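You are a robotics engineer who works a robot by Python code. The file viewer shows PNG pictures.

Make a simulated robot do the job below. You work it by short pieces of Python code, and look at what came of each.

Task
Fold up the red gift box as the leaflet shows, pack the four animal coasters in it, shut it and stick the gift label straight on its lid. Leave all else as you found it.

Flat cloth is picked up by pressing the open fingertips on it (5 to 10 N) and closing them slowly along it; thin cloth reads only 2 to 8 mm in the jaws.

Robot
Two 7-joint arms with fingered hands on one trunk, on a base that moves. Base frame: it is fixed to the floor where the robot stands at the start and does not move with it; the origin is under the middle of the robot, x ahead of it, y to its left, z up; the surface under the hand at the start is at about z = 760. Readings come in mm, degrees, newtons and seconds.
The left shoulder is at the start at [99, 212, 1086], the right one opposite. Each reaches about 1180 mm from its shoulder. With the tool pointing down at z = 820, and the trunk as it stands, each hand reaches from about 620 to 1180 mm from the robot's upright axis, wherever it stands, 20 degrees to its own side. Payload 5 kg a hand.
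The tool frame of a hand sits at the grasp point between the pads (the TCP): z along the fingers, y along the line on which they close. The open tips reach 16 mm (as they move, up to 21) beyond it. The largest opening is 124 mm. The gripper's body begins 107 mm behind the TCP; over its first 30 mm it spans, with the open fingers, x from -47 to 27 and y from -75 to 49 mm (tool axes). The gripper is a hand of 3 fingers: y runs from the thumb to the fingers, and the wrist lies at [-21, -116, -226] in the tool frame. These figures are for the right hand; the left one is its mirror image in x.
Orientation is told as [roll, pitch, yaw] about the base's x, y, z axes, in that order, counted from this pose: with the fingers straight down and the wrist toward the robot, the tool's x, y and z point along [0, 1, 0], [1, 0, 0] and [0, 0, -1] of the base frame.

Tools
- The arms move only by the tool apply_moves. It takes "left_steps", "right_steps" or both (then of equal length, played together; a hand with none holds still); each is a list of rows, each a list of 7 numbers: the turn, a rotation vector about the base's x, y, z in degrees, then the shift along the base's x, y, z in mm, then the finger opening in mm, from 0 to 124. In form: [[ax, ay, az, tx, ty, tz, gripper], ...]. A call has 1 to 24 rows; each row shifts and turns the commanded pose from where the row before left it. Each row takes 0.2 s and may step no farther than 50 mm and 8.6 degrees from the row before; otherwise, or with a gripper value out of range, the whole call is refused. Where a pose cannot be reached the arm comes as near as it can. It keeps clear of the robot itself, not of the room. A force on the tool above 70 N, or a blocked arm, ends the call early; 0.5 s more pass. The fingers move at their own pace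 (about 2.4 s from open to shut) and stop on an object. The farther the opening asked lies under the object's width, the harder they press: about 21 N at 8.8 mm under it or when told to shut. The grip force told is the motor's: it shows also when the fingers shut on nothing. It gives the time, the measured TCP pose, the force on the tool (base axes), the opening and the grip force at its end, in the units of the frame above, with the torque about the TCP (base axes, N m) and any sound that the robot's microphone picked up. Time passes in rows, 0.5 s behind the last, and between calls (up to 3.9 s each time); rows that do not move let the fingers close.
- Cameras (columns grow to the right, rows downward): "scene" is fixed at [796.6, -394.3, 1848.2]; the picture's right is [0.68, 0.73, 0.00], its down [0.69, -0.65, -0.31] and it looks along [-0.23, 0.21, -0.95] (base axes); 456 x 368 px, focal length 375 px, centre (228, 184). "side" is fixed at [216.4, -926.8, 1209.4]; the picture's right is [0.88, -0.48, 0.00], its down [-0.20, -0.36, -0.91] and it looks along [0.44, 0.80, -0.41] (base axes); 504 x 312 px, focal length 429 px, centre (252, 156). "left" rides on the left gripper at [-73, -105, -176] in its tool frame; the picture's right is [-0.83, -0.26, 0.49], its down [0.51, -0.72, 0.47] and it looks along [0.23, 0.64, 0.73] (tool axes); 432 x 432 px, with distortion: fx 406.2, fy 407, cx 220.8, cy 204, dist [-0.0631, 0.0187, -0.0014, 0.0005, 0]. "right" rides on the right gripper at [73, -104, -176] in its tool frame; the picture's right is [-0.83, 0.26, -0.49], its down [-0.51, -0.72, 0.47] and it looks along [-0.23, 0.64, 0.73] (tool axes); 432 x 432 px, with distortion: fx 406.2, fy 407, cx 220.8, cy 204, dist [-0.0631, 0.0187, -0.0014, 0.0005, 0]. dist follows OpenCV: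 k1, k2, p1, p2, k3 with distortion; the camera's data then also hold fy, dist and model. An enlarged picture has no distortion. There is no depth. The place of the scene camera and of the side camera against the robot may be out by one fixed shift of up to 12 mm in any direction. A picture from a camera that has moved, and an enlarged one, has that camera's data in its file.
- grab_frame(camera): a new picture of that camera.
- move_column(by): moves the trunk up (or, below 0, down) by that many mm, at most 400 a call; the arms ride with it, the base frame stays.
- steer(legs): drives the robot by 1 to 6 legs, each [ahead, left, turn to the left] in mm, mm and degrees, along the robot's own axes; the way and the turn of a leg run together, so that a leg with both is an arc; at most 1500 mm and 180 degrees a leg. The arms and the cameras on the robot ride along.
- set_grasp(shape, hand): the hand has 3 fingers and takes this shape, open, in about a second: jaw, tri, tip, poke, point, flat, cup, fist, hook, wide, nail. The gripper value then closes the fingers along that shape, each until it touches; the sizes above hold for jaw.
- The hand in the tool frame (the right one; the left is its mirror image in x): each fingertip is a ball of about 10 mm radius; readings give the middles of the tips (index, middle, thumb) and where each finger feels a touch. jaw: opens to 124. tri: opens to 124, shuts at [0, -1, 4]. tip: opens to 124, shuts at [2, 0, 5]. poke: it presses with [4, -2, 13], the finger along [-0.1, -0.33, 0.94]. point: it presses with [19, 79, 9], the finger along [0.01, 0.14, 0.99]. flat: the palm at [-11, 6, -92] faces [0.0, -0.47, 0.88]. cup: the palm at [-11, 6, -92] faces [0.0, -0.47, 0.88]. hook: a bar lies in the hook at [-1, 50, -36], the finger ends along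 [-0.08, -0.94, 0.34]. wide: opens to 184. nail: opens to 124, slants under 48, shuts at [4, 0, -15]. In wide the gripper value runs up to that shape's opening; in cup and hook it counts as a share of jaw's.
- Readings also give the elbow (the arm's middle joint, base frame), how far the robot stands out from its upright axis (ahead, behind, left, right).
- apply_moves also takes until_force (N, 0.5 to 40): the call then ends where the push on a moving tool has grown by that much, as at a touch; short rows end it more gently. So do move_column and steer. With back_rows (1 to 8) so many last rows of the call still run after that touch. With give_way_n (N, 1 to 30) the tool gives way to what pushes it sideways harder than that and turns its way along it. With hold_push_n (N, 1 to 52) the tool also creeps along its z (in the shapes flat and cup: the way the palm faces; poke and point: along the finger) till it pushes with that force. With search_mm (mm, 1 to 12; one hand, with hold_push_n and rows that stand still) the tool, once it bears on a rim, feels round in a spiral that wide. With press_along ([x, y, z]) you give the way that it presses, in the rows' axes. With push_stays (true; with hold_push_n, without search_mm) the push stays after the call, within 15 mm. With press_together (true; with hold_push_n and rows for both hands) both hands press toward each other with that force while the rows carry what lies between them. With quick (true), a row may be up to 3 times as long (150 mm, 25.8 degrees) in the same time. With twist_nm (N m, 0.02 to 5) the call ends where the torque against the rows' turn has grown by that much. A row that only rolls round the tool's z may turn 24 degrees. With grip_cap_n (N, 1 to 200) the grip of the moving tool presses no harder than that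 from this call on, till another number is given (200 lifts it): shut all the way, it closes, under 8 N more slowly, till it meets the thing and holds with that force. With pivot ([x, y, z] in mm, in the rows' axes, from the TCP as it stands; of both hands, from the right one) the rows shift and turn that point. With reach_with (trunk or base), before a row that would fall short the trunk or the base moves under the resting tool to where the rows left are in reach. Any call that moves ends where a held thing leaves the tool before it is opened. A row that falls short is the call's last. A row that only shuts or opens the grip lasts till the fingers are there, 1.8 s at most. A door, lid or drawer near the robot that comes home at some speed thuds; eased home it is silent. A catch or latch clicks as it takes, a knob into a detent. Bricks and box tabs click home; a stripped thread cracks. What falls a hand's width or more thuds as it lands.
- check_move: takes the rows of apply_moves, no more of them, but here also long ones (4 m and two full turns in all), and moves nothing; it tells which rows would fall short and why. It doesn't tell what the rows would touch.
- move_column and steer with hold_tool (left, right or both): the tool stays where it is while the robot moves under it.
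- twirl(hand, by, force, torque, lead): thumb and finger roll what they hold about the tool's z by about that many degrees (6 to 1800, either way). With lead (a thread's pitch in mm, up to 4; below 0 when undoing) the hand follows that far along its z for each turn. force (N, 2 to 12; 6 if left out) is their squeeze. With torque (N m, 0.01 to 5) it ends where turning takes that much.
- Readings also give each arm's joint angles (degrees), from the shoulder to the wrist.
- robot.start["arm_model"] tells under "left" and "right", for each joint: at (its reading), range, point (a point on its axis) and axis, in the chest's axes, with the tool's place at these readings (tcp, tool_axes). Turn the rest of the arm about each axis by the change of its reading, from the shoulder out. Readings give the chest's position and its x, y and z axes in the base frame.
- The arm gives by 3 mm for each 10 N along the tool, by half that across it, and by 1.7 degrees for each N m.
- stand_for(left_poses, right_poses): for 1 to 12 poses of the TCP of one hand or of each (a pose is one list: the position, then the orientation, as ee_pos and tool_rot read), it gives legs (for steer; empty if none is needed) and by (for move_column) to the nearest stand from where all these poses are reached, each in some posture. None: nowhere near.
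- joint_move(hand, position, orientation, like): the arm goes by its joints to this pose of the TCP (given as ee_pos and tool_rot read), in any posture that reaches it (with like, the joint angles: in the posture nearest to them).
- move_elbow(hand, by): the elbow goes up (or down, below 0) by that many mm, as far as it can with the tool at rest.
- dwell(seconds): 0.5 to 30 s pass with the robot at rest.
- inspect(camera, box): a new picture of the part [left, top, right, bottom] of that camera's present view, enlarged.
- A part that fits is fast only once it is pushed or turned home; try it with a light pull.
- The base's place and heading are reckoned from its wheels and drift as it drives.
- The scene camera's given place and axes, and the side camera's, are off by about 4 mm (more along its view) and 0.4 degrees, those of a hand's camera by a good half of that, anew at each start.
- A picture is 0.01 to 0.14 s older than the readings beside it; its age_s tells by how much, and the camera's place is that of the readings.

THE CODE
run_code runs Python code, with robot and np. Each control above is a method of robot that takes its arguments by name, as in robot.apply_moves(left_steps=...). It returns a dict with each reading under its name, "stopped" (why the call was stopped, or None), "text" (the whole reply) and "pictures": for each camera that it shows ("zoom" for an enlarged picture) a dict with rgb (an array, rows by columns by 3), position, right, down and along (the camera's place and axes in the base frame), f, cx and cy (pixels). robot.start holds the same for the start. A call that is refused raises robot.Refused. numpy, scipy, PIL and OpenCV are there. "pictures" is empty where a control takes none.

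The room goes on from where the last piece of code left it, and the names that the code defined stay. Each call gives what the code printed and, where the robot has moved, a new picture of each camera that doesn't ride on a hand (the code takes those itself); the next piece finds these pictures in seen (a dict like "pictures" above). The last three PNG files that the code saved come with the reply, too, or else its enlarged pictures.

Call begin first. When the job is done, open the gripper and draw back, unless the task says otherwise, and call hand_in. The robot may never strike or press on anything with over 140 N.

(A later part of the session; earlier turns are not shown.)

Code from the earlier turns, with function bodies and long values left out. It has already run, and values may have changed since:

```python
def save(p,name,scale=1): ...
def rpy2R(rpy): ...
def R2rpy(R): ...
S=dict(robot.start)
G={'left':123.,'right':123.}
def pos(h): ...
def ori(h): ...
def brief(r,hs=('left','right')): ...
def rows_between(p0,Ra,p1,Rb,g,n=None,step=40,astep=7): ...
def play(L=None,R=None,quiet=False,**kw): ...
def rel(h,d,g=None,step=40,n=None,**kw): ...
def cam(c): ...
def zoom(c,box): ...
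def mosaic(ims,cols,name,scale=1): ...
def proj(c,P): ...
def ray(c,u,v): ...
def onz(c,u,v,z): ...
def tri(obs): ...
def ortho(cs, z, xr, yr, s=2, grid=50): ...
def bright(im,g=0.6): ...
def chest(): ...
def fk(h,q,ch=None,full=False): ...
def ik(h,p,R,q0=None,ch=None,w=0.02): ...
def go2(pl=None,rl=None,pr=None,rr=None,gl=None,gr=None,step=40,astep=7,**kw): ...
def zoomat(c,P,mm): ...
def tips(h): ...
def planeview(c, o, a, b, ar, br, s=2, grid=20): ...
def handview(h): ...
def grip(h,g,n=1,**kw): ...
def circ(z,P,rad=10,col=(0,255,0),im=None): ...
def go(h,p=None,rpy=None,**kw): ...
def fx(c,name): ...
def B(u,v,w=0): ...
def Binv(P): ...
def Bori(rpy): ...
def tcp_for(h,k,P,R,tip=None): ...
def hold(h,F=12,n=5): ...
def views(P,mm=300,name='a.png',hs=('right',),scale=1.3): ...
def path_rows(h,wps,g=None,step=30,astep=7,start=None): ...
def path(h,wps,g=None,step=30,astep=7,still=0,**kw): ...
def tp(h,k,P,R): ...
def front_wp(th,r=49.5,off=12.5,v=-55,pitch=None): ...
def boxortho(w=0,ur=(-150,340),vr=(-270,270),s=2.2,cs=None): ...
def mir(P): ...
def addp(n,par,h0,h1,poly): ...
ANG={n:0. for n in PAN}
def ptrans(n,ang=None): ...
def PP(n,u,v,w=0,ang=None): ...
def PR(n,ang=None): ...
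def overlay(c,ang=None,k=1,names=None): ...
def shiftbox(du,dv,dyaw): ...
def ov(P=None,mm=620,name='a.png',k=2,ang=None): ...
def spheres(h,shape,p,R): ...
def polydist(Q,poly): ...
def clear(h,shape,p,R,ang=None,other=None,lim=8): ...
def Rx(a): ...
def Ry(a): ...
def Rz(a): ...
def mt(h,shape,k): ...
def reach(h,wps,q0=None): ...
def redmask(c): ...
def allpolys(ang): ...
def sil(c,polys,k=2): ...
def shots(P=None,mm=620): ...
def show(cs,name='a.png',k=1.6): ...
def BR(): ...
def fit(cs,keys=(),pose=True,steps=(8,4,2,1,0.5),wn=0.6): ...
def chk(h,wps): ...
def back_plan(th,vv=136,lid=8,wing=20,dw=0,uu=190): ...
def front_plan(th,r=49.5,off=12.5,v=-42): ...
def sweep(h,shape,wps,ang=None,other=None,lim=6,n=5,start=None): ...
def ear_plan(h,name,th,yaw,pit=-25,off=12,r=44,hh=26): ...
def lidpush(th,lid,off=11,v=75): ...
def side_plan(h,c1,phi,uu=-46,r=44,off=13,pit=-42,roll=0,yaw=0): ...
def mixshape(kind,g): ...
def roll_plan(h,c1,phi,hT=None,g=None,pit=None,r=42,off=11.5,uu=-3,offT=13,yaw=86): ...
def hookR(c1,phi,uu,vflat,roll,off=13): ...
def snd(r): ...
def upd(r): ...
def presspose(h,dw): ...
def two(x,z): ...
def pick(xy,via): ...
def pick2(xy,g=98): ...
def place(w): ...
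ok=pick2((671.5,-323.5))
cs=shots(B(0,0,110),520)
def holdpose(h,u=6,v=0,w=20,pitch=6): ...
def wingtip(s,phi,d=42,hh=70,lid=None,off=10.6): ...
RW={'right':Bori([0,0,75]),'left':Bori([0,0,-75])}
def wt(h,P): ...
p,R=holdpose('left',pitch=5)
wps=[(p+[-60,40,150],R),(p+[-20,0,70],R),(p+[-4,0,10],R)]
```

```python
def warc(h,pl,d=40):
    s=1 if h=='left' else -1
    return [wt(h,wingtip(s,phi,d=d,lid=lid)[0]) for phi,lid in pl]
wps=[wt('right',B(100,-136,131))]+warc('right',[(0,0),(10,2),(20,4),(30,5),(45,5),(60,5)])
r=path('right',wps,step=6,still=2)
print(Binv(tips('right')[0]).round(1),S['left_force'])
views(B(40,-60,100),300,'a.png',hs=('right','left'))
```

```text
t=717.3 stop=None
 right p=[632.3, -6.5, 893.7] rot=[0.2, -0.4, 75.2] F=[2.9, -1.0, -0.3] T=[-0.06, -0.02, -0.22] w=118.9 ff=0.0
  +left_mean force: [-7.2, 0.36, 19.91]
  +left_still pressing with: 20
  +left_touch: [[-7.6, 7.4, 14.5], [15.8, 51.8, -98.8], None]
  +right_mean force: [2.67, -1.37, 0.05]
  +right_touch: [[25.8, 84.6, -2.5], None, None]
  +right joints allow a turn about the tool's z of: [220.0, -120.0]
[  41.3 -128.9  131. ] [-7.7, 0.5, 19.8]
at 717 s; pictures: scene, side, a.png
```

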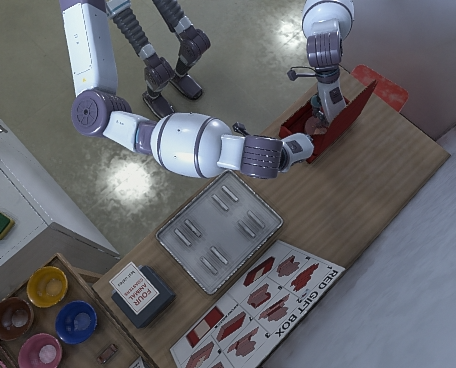

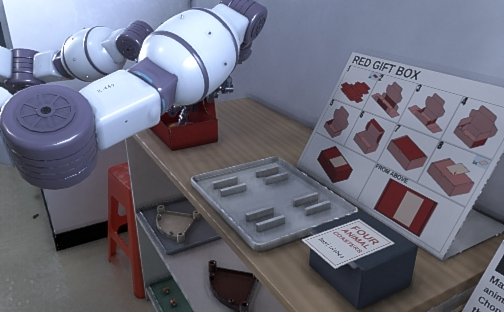

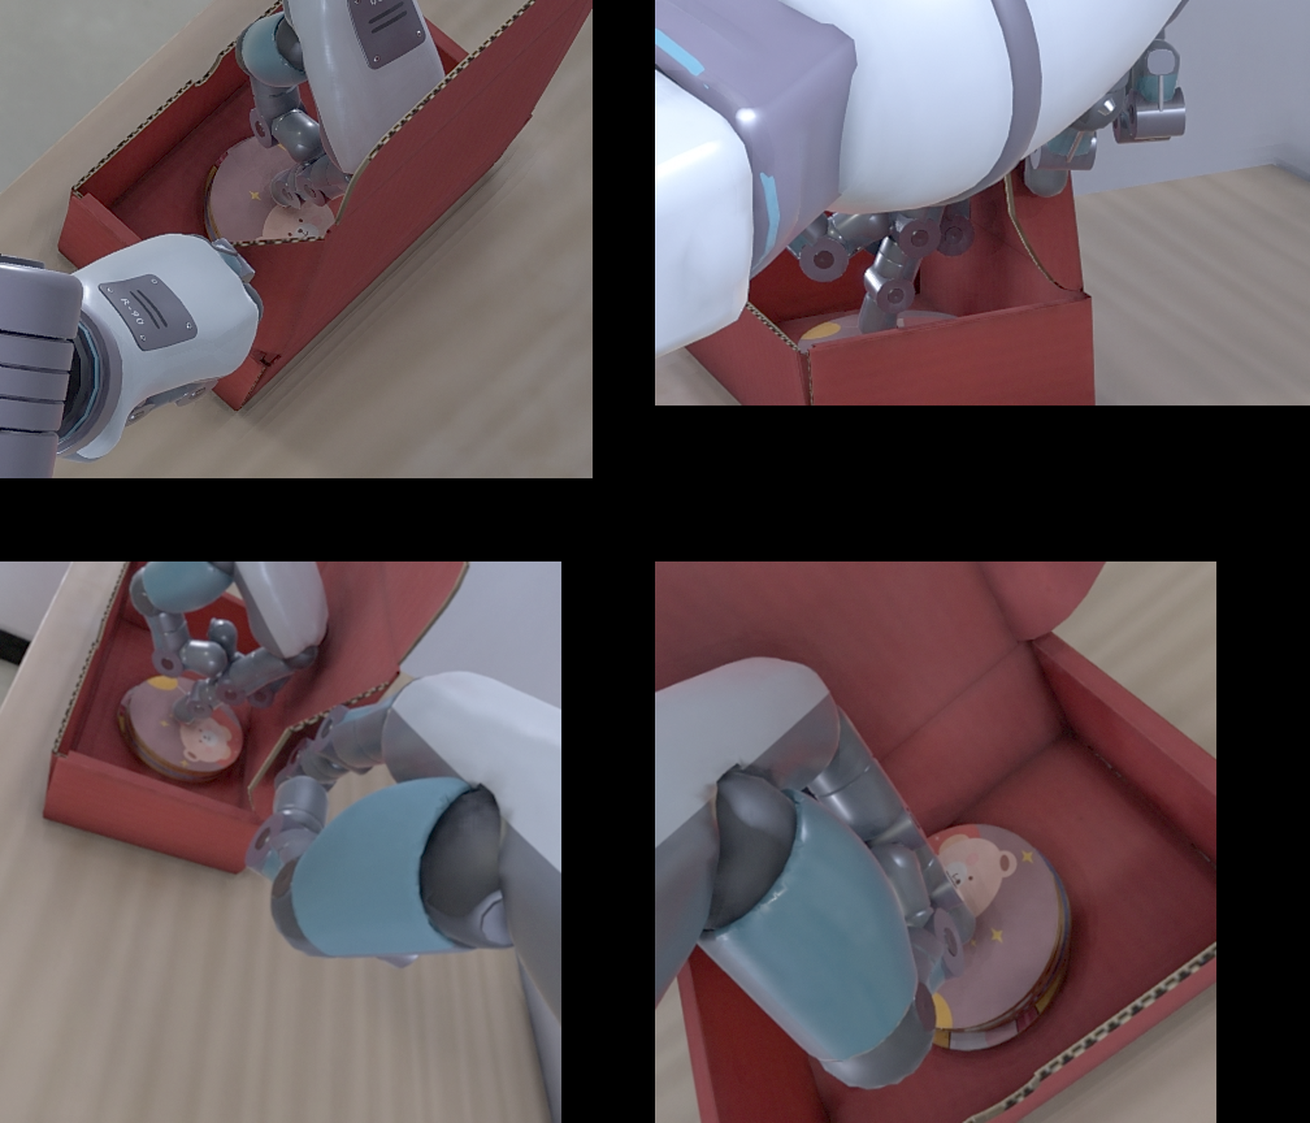

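```python
wps=warc('right',[(65,7),(75,7),(90,5),(100,2),(110,-1),(118,-3)])
r=path('right',wps,step=5,still=3)
print(Binv(tips('right')[0]).round(1),S['left_force'])
views(B(40,-60,100),300,'a.png',hs=('right','left'))
```

```text
t=721.0 stop=None
 right p=[630.6, 32.2, 897.8] rot=[-0.2, 0.2, 76.0] F=[-0.6, -1.9, -0.7] T=[0.02, 0.01, 0.04] w=0.0 ff=0.1
  +left_mean force: [1.4, -0.46, 19.44]
  +left_still pressing with: 20
  +left_touch: [[-8.0, 2.7, 13.5], None, None]
  +right_mean force: [-0.27, -2.49, -0.4]
  +right_touch: [[13.9, 87.4, -1.8], None, None]
  +right joints allow a turn about the tool's z of: [220.0, -120.0]
[ 39.3 -89.9 134.6] [5.0, -1.0, 18.4]
at 721 s; pictures: scene, side, a.png
```

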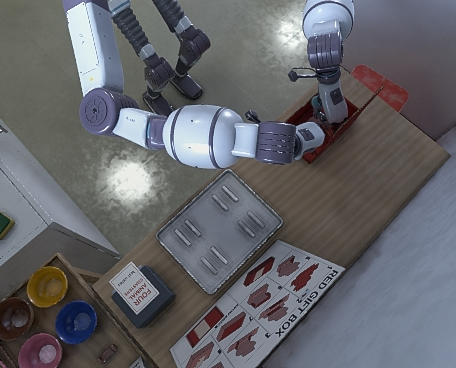

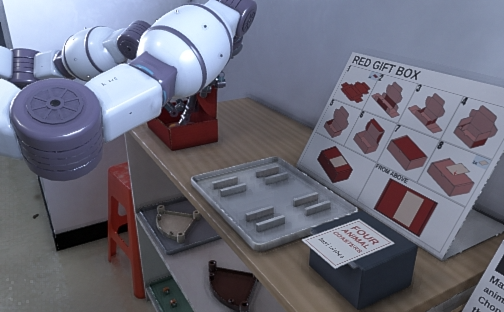

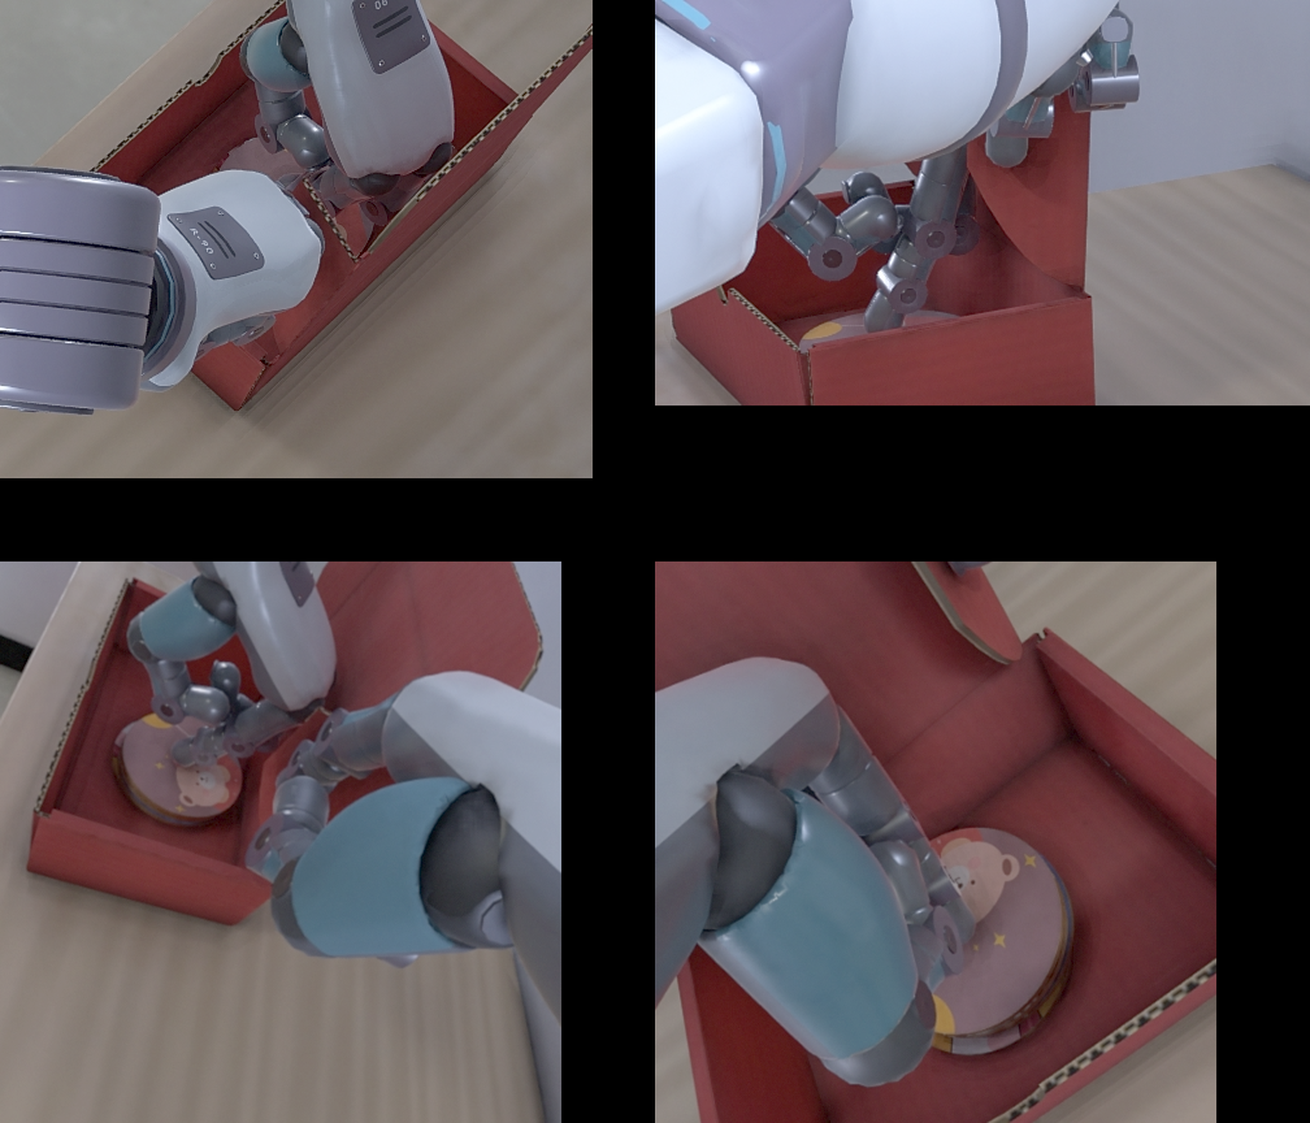

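```python
path('right',[wt('right',B(36,-125,134)),wt('right',B(30,-190,140))],step=15,quiet=True)
hr=cam('right');hl=cam('left')
path('right',[wt('right',B(-40,-330,230))],quiet=True)
ANG['wingR']=78
cs=[zoomat('scene',B(40,-70,130),260),zoomat('side',B(40,-70,130),300),hr,hl]
show(cs,'a.png',1.5)
```

```text
at 726 s; pictures: scene, side, a.png
```

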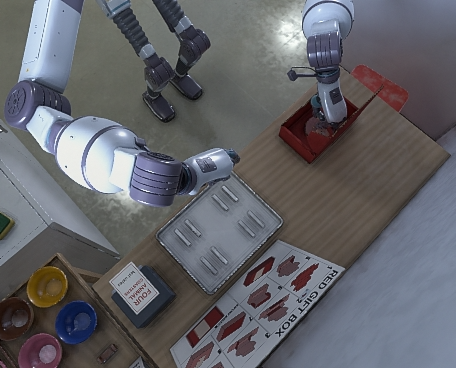

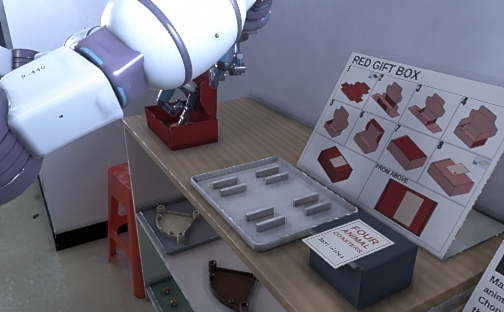

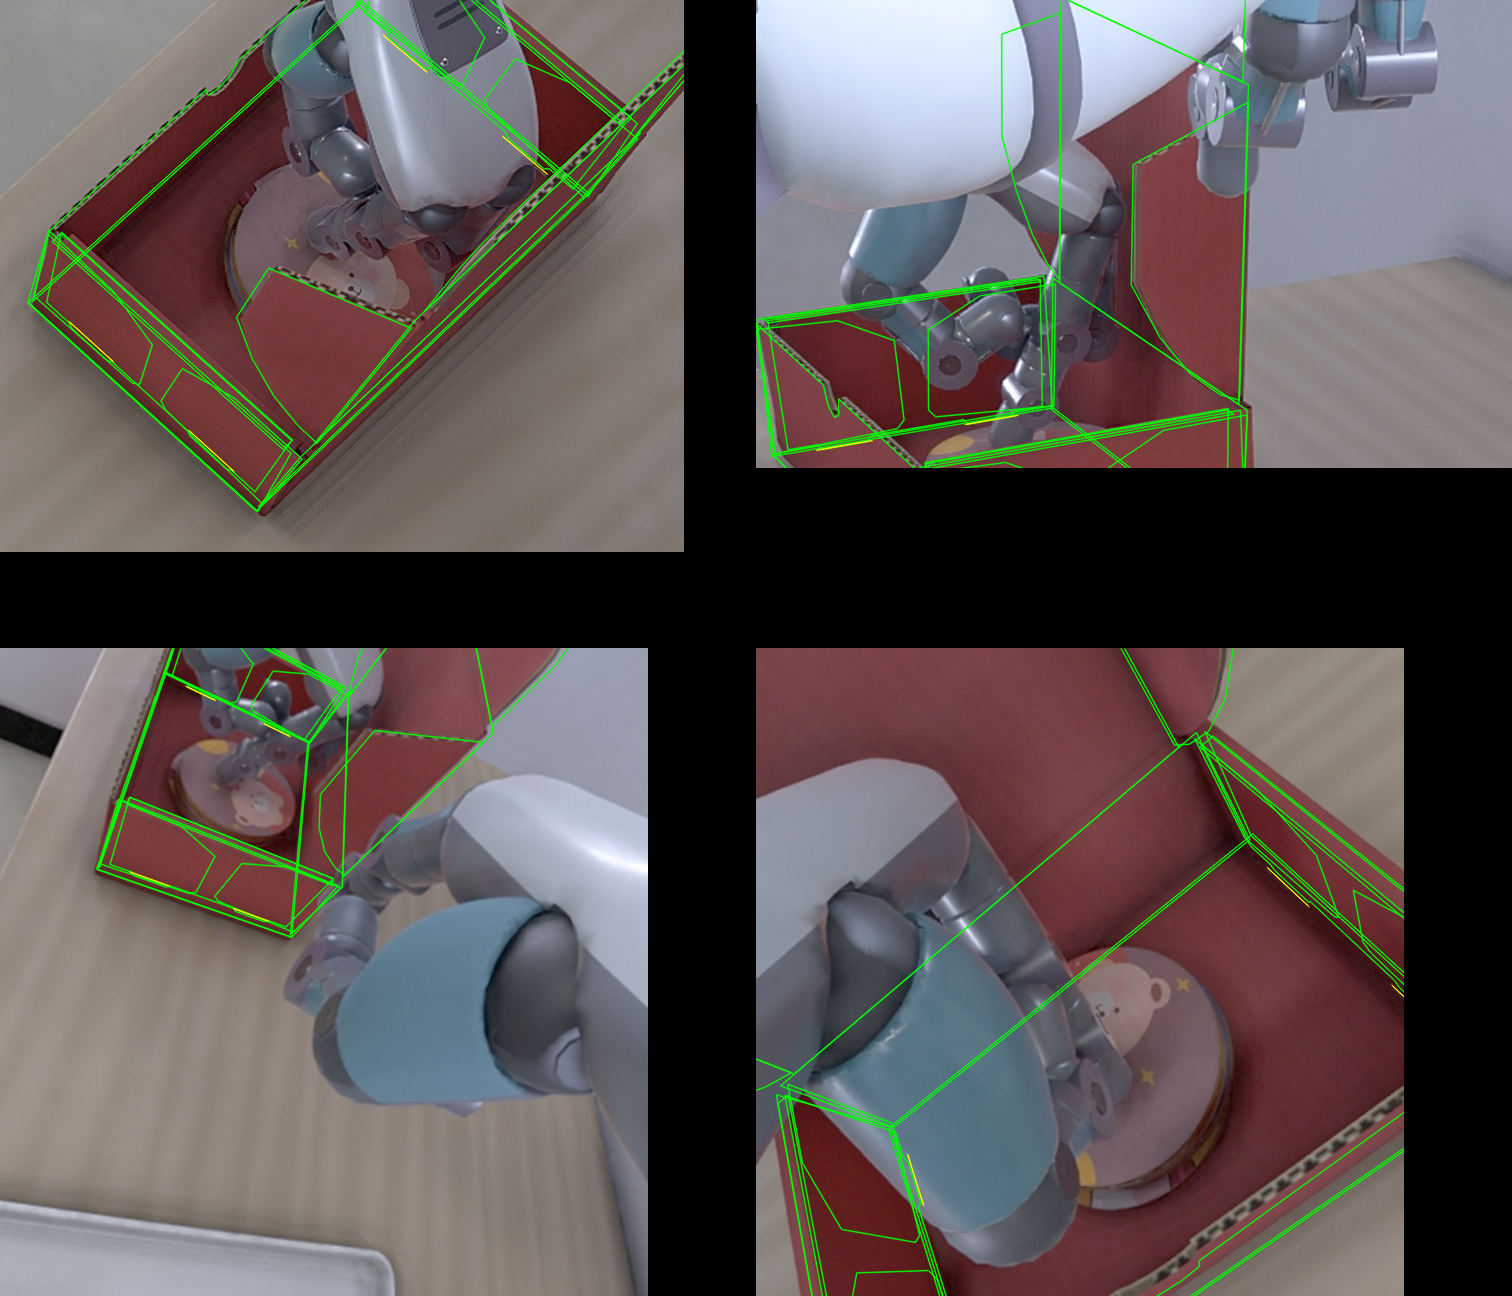

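```python
path('right',[wt('right',B(25,-190,140)),wt('right',B(34,-130,133))],step=30,quiet=True)
r=path('right',warc('right',[(90,3),(105,0),(118,-3),(126,-3)]),step=5,still=2,quiet=True)
print(Binv(tips('right')[0]).round(1),S['right_force'])
path('right',[wt('right',B(36,-125,134)),wt('right',B(30,-190,140))],step=15,quiet=True)
hr=cam('right')
path('right',[wt('right',B(-60,-300,150))],quiet=True)
ANG['wingR']=85
cs=[zoomat('scene',B(40,-70,130),260),hr]
show(cs,'a.png',1.7)
```

```text
[ 41.1 -85.4 135.9] [-0.8, -2.0, -0.6]
at 736 s; pictures: scene, side, a.png
```

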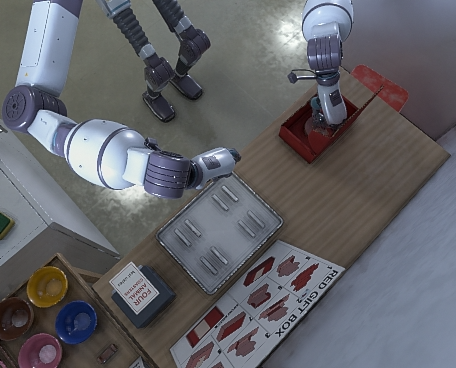

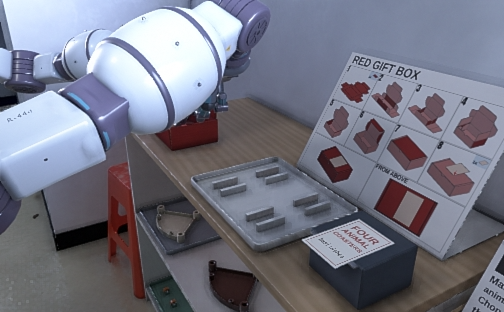

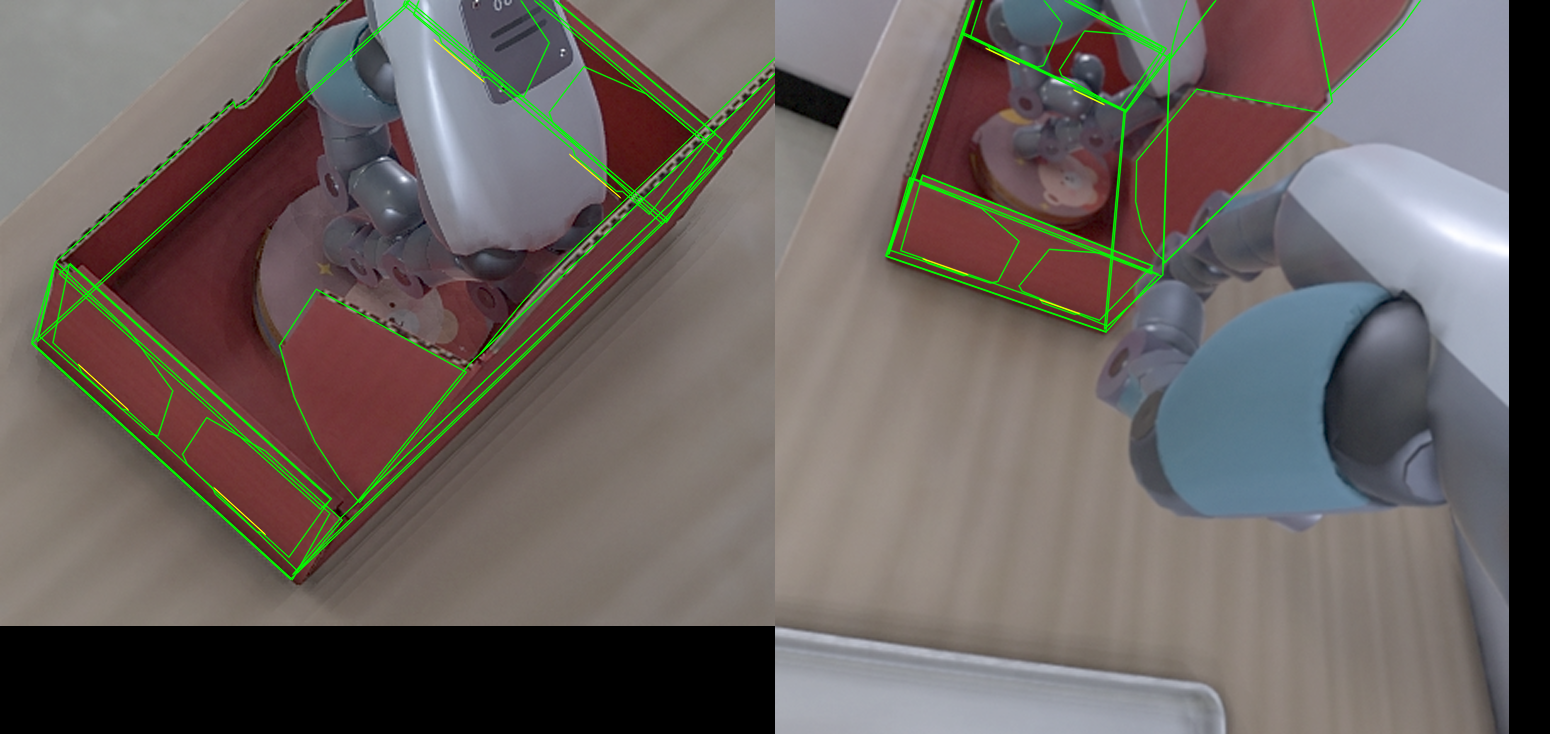

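```python
rel('left',[-4,0,32],n=4,quiet=True)
p,R=holdpose('left',pitch=5)
path('left',[(p+[-20,0,75],R),(p+[-50,60,150],R),(B(-40,260,190),Bori([0,0,-60]))],quiet=True)
r=upd(robot.set_grasp(shape='point',hand='left'));G['left']=0
r=upd(robot.set_grasp(shape='poke',hand='right'));G['right']=0
wps=[wt('left',B(30,200,150)),wt('left',B(104,195,135)),wt('left',B(102,139,131))]
sweep('left','point',wps,lim=8)
path('left',wps,quiet=True)
p,R=holdpose('right',pitch=5)
wps=[(B(-110,-150,190),Bori([0,0,30])),(p+[-60,-10,150],R),(p+[-20,0,70],R),(p+[-4,0,10],R)]
sweep('right','poke',wps,lim=6,other=('left','point',pos('left'),ori('left')))
path('right',wps,quiet=True)
r=path('right',[(p+[0,0,3],R),(p+[0,0,-3],R)],step=2,until_force=3)
print(Binv(tips('right')).round(1),Binv(tips('left')).round(1))
r=hold('right',20,6)
views(B(40,40,100),380,'a.png',hs=('left','right'))
```

```text
t=753.6 stop=stopped in row 8 (right hand): the force on the tool changed by as much as was asked; the commanded pose now lies on the row's line, as far along as the tool got
 right p=[595.9, 196.7, 798.0] rot=[-0.1, 4.9, 10.7] F=[0.9, 0.3, 1.3] T=[0.01, 0.0, 0.02] w=0.0 ff=0.1
  +right_touch: [[8.2, 7.3, 15.1], None, None]
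  +right joints allow a turn about the tool's z of: [150.0, -150.0]
  +stopped in row 8 (right hand): the force on the tool changed by as much as was asked; the commanded pose now lies on the row's line, as far along as the tool got
[[  4.2  -0.9  30.8]
 [  7.7 -16.7  91.3]
 [  4.1   2.6  85.8]] [[102.1 142.6 130.4]
 [112.2 232.  200.4]
 [ 87.6 179.4 162.3]]
t=755.3 stop=None
 right p=[595.5, 198.1, 796.0] rot=[0.3, 4.2, 10.6] F=[3.0, -0.7, 19.7] T=[0.18, -0.05, -0.03] w=0.0 ff=0.0
  +left_mean force: [0.07, -0.02, -0.05]
  +right_mean force: [2.07, -0.62, 15.68]
  +right_still pressing with: 20
  +right_touch: [[8.5, 2.8, 13.6], None, None]
  +right joints allow a turn about the tool's z of: [150.0, -150.0]
at 755 s; pictures: scene, side, a.png
```

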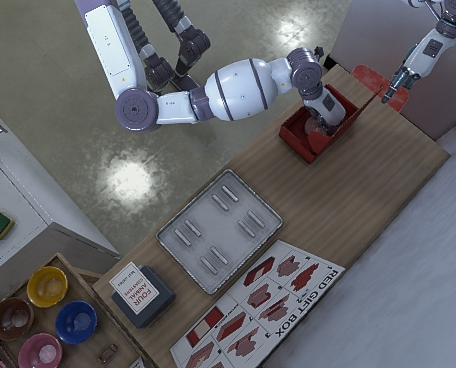

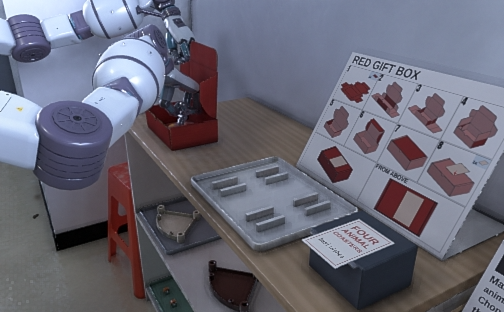

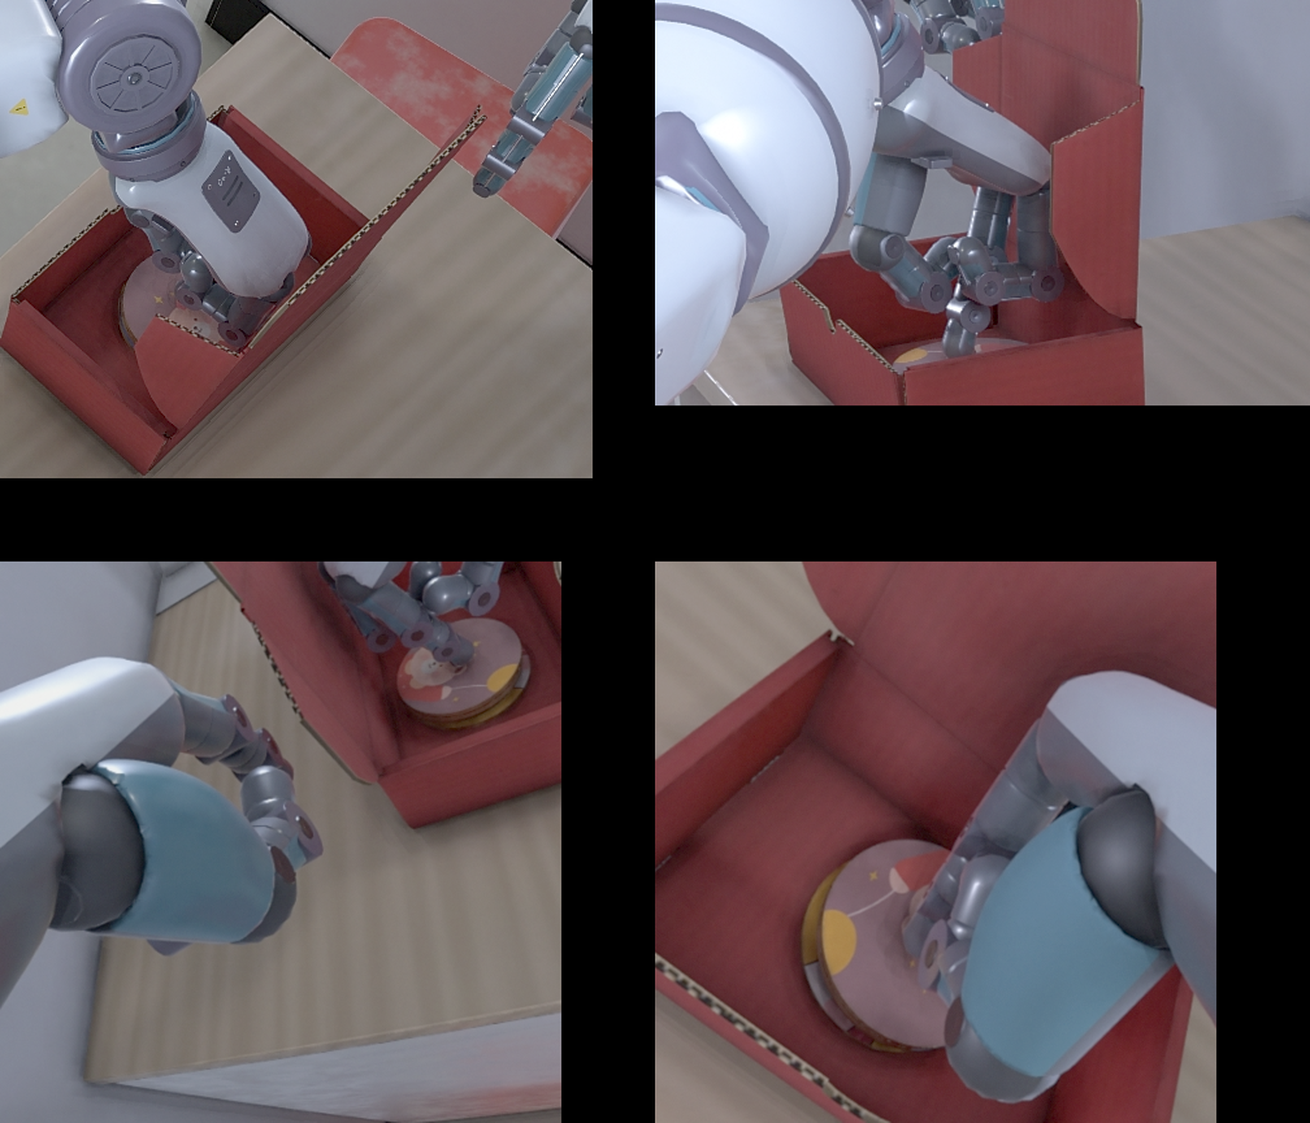

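```python
wps=[wt('left',B(98,135,131))]+warc('left',[(0,0),(10,2),(20,4),(30,5),(45,5),(60,5)],d=39)
r=path('left',wps,step=6,still=2,quiet=True); print(Binv(tips('left')[0]).round(1),S['left_force'],r.get('left_touch'),S['right_force'])
if r.get('left_touch') and not r['stopped']:
    r=path('left',warc('left',[(65,7),(75,7),(90,5),(100,2),(110,-1),(121,-3)],d=39),step=5,still=3,quiet=True)
    print(Binv(tips('left')[0]).round(1),S['left_force'],r.get('left_touch'),S['right_force'])
    path('left',[wt('left',B(36,125,134)),wt('left',B(30,190,140))],step=15,quiet=True)
ANG['wingL']=83
cs=[zoomat('scene',B(40,70,130),260),cam('left'),cam('right'),zoomat('side',B(40,0,130),300)]
show(cs,'a.png',1.5)
```

```text
[ 43.4 130.4 133.4] [2.2, 1.8, -0.4] [[-27.0, 85.6, -3.0], None, None] [1.1, -1.2, 19.7]
[ 38.3  85.4 135.7] [-1.4, 1.7, -0.1] [[-15.6, 86.7, 4.2], None, None] [1.5, 0.9, 18.3]
at 766 s; pictures: scene, side, a.png
```

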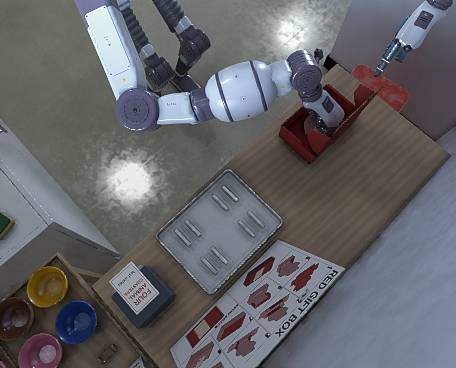

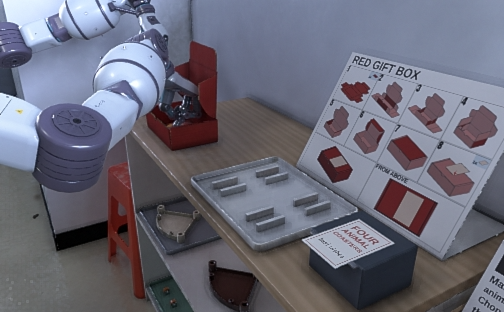

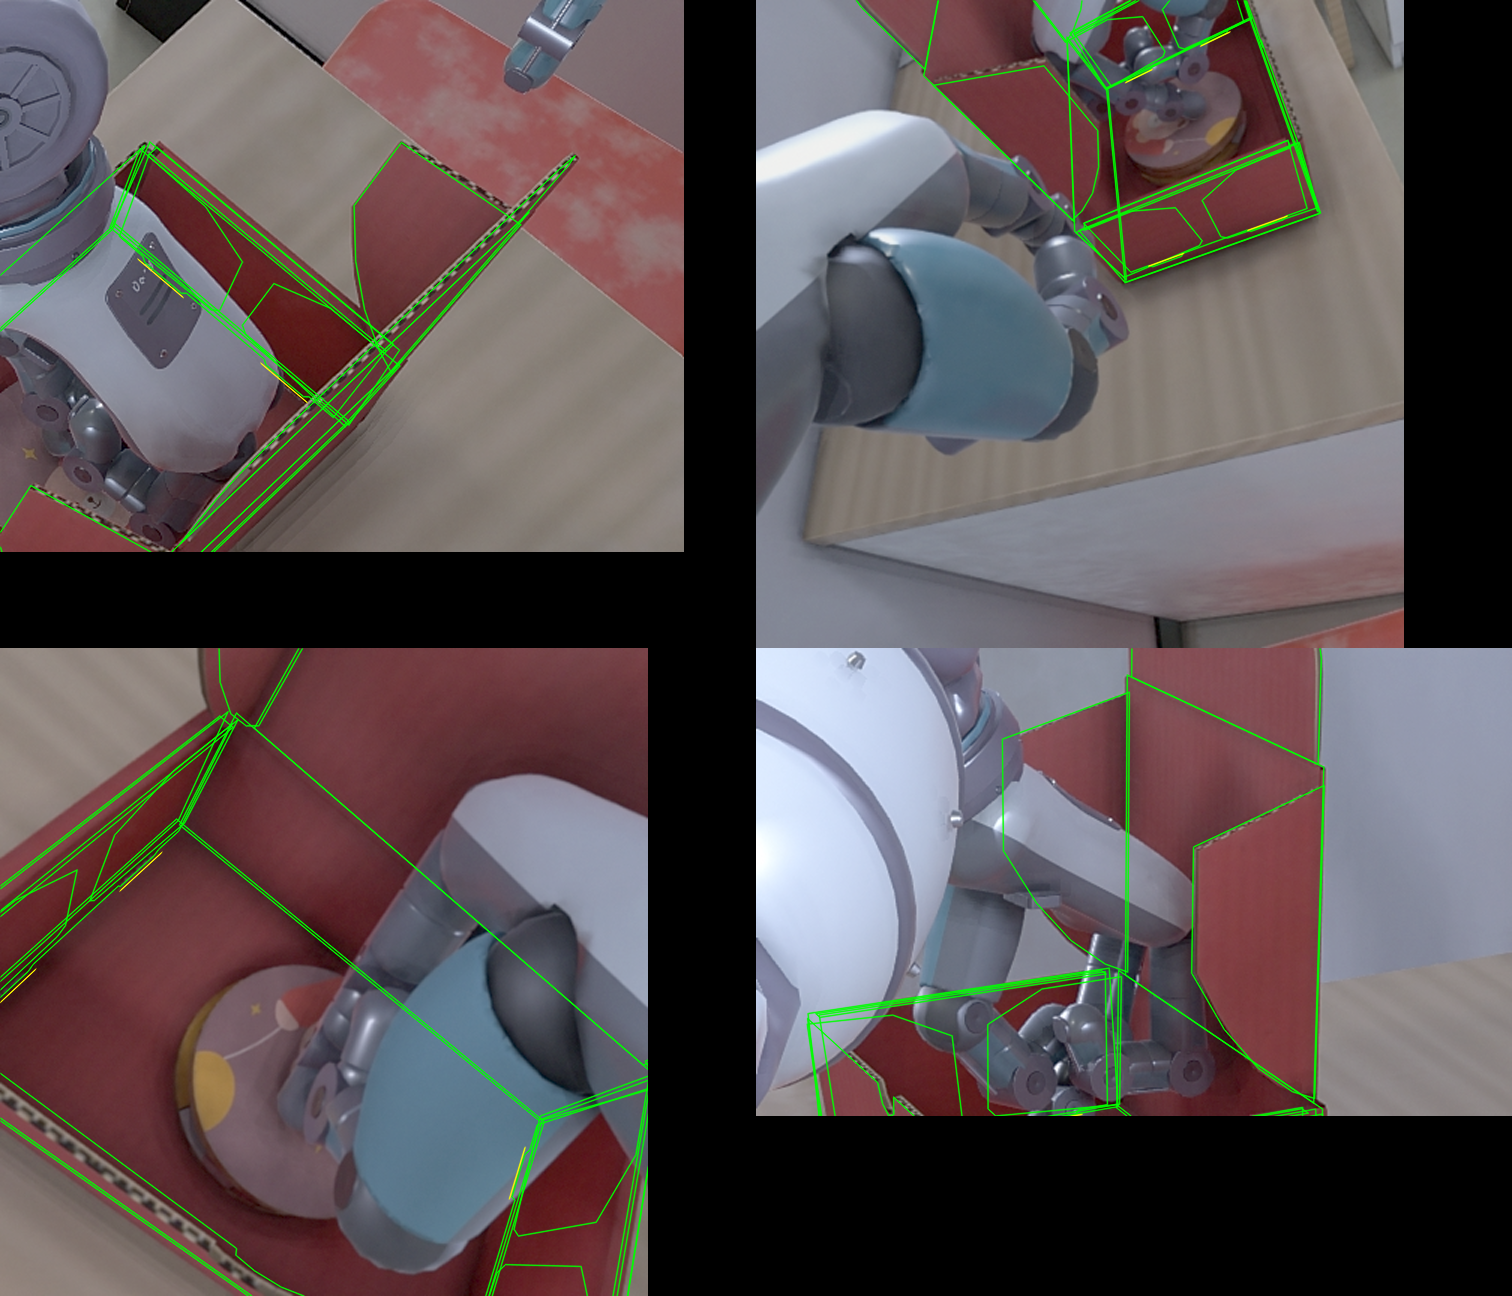

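```python
ANG['wingL']=84
def tucktip(phi,lid,d=44,v=62,off=10.6,ang=None):
    a=dict(ang or ANG);a['tuck']=phi;a['lid']=lid
    return PP('tuck',259+d,v,-1.3-off,a),a
RW['left']=Bori([0,0,-80])
oth=('right','poke',pos('right'),ori('right'))
for phi,lid in ((0,0),(0,10),(20,13),(45,13),(70,12),(85,11),(97,9)):
    P,a=tucktip(phi,lid);p,R=wt('left',P)
    print(phi,lid,Binv(P).round(),clear('left','point',p,R,a,other=oth,lim=20),'|',clear('right','poke',pos('right'),ori('right'),a,lim=8),reach('left',[(p,R)])[0])
```

```text
0 0 [ 96.  62. 234.] ix2/tuck:-1 ix1/tuck:2 th2/tuck:16 | md0/lid:5 palm/lid:6 md0/back:7 ['e0 m29 el[281, 588, 1105]']
0 10 [ 65.  62. 235.] ix2/tuck:0 ix1/tuck:4 th2/tuck:18 | md0/lid:-3 palm/lid:-3 ix0/lid:5 md0/back:7 ['e0 m30 el[265, 620, 1098]']
20 13 [ 41.  62. 233.] ix2/tuck:0 ix1/tuck:11 | md0/lid:-6 palm/lid:-5 ix0/lid:2 md0/back:7 ['e0 m31 el[251, 642, 1092]']
45 13 [ 23.  62. 224.] ix2/tuck:0 ix1/tuck:16 | md0/lid:-6 palm/lid:-5 ix0/lid:2 md0/back:7 ['e0 m33 el[241, 657, 1084]']
70 12 [ 14.  62. 210.] ix2/tuck:0 ix1/tuck:20 | md0/lid:-5 palm/lid:-4 ix0/lid:3 md0/back:7 ['e0 m34 el[234, 665, 1074]']
85 11 [ 13.  62. 200.] ix2/tuck:0 | md0/lid:-4 palm/lid:-4 ix0/lid:4 md0/back:7 ['e0 m34 el[232, 667, 1069]']
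97 9 [ 16.  62. 192.] ix2/tuck:0 ix1/tuck:20 | md0/lid:-2 palm/lid:-2 ix0/lid:6 md0/back:7 ['e0 m35 el[233, 665, 1065]']
at 766 s; pictures: none, as the robot has not moved
```

```python
r=hold('right',30,5)
wps=[wt('left',B(70,190,220)),wt('left',B(116,140,238)),wt('left',B(114,62,235))]
sweep('left','point',wps,lim=10,other=oth)
path('left',wps,quiet=True)
def tarc(pl,d=43): return [wt('left',tucktip(phi,lid,d=d)[0]) for phi,lid in pl]
r=path('left',tarc([(0,0),(0,10),(20,13),(33,14),(45,14)]),step=6,still=3)
print(Binv(tips('left')[0]).round(1))
ANG['tuck']=45;ANG['lid']=14
cs=[zoomat('scene',B(40,0,150),360),zoomat('side',B(20,0,140),420),cam('left'),cam('right')]
show(cs,'a.png',1.5)
```

```text
t=767.7 stop=None
 right p=[595.0, 198.7, 784.2] rot=[0.8, 4.9, 10.8] F=[-0.2, -1.4, 28.8] T=[0.25, 0.49, 0.0] w=0.0 ff=0.1
  +left_mean force: [0.19, 0.03, -0.16]
  +right_mean force: [2.17, -0.25, 26.13]
  +right_still pressing with: 30
  +right_touch: [[10.6, -14.5, 5.0], None, None]
  +right joints allow a turn about the tool's z of: [150.0, -150.0]
t=776.0 stop=None
 left p=[614.8, 343.4, 986.2] rot=[-0.2, -0.4, -78.6] F=[3.0, -0.8, 3.8] T=[-0.3, 0.0, 0.31] w=0.0 ff=0.0
  +left_mean force: [4.94, -0.41, 2.84]
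  +left_touch: [[-26.7, 83.4, 7.5], None, None]
  +right_mean force: [-8.91, -0.94, 30.12]
  +right_still pressing with: 30
  +right_touch: [[10.7, -14.1, 3.8], [-16.4, 50.9, -99.4], None]
  +left joints allow a turn about the tool's z of: [110.0, -230.0]
[ 20.4  61.1 224.1]
at 776 s; pictures: scene, side, a.png
```

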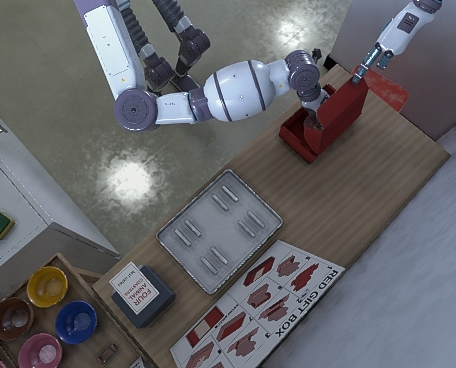

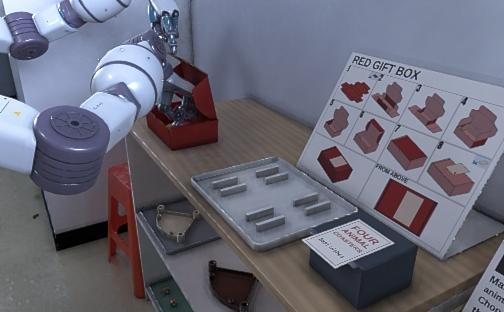

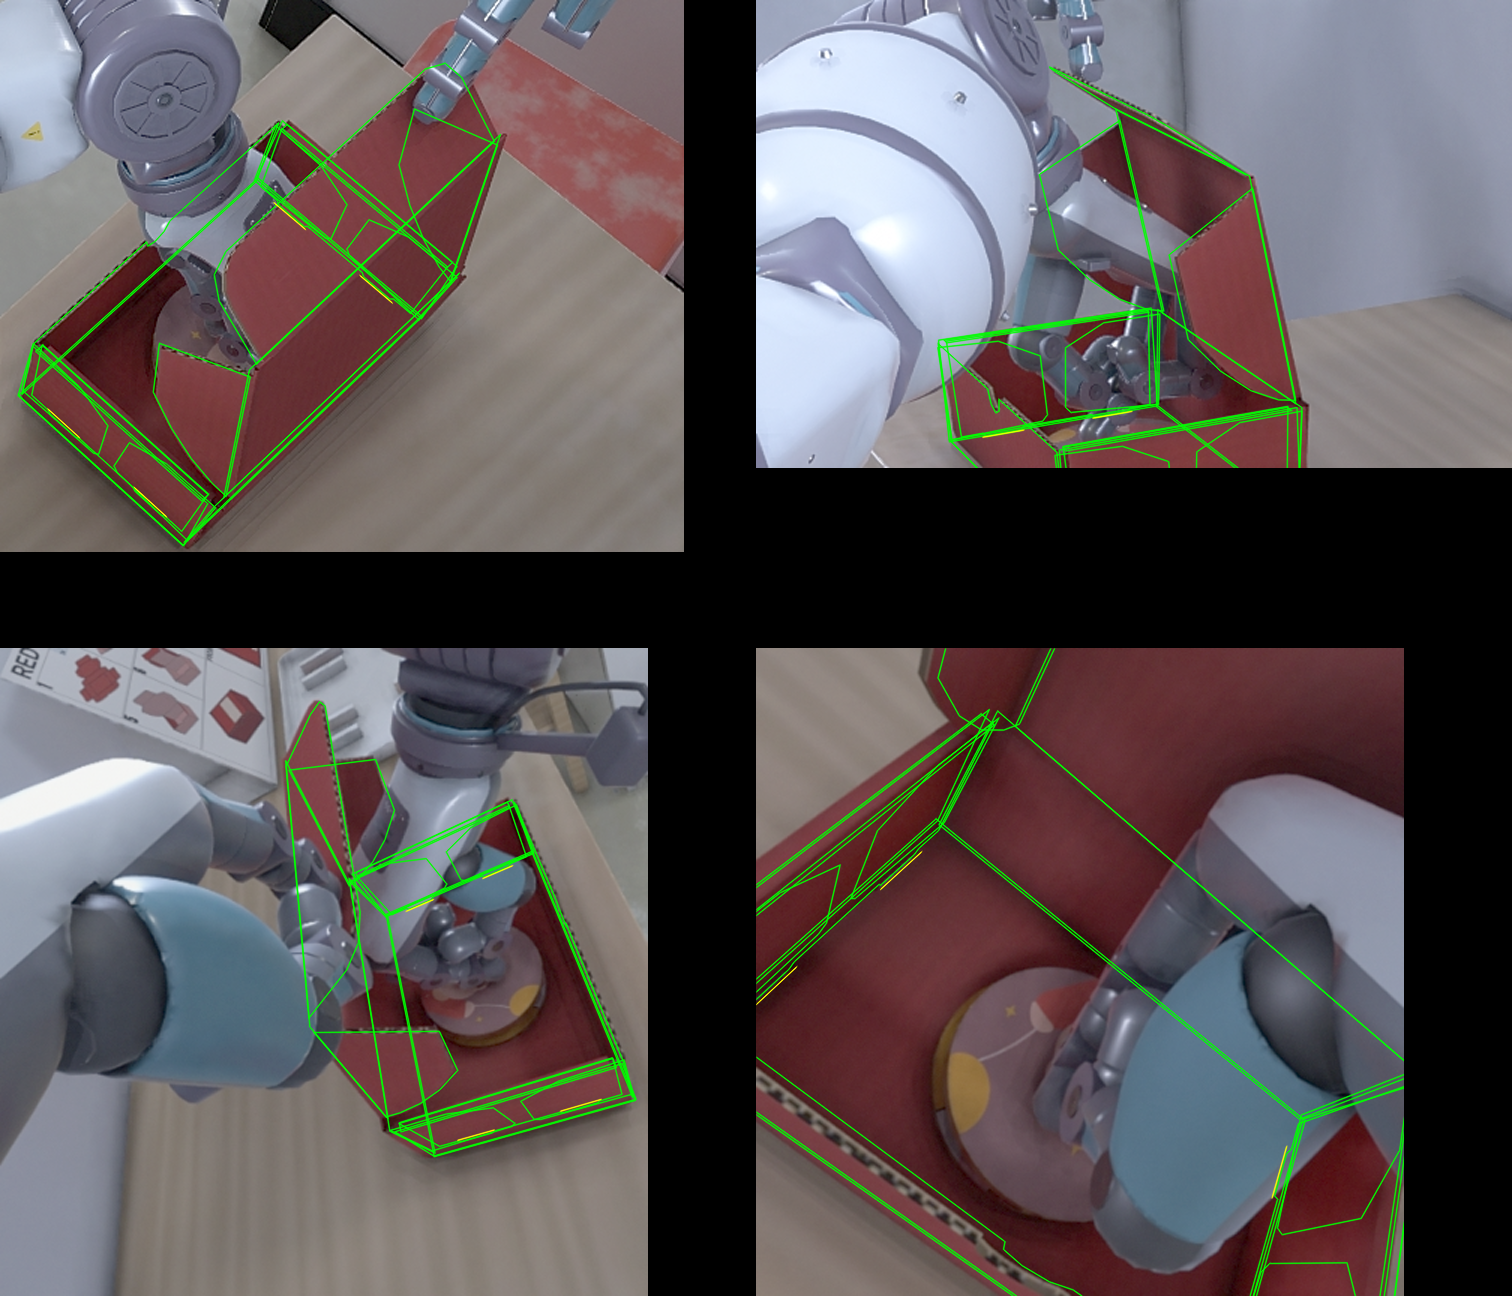

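```python
r=path('left',tarc([(58,14),(70,13),(85,12),(97,10)]),step=5,still=3)
print(Binv(tips('left')[0]).round(1))
ANG['tuck']=97;ANG['lid']=10
o1=overlay(zoomat('side',B(20,0,140),420),None,1.5);o2=overlay(cam('left'),None,1.5)
path('left',[wt('left',B(22,62,225)),wt('left',B(25,75,262))],step=12,quiet=True)
ANG['tuck']=65;ANG['lid']=2
o3=overlay(zoomat('side',B(20,0,140),420),None,1.5);o4=overlay(cam('left'),None,1.5)
mosaic([o1,o2,o3,o4],2,'a.png')
```

```text
t=778.5 stop=None
 left p=[608.2, 344.6, 956.7] rot=[0.1, -0.4, -79.9] F=[-0.7, -1.6, 5.2] T=[-0.39, 0.02, -0.01] w=118.9 ff=0.1
  +left_mean force: [-0.24, -1.16, 4.83]
  +left_touch: [[-15.9, 81.6, 6.5], None, None]
  +right_mean force: [-3.89, 0.49, 29.15]
  +right_still pressing with: 30
  +right_touch: [[11.2, -14.0, 4.1], [-16.4, 50.5, -100.1], None]
  +left joints allow a turn about the tool's z of: [110.0, -220.0]
[ 12.8  64.4 194.2]
at 781 s; pictures: scene, side, a.png
```

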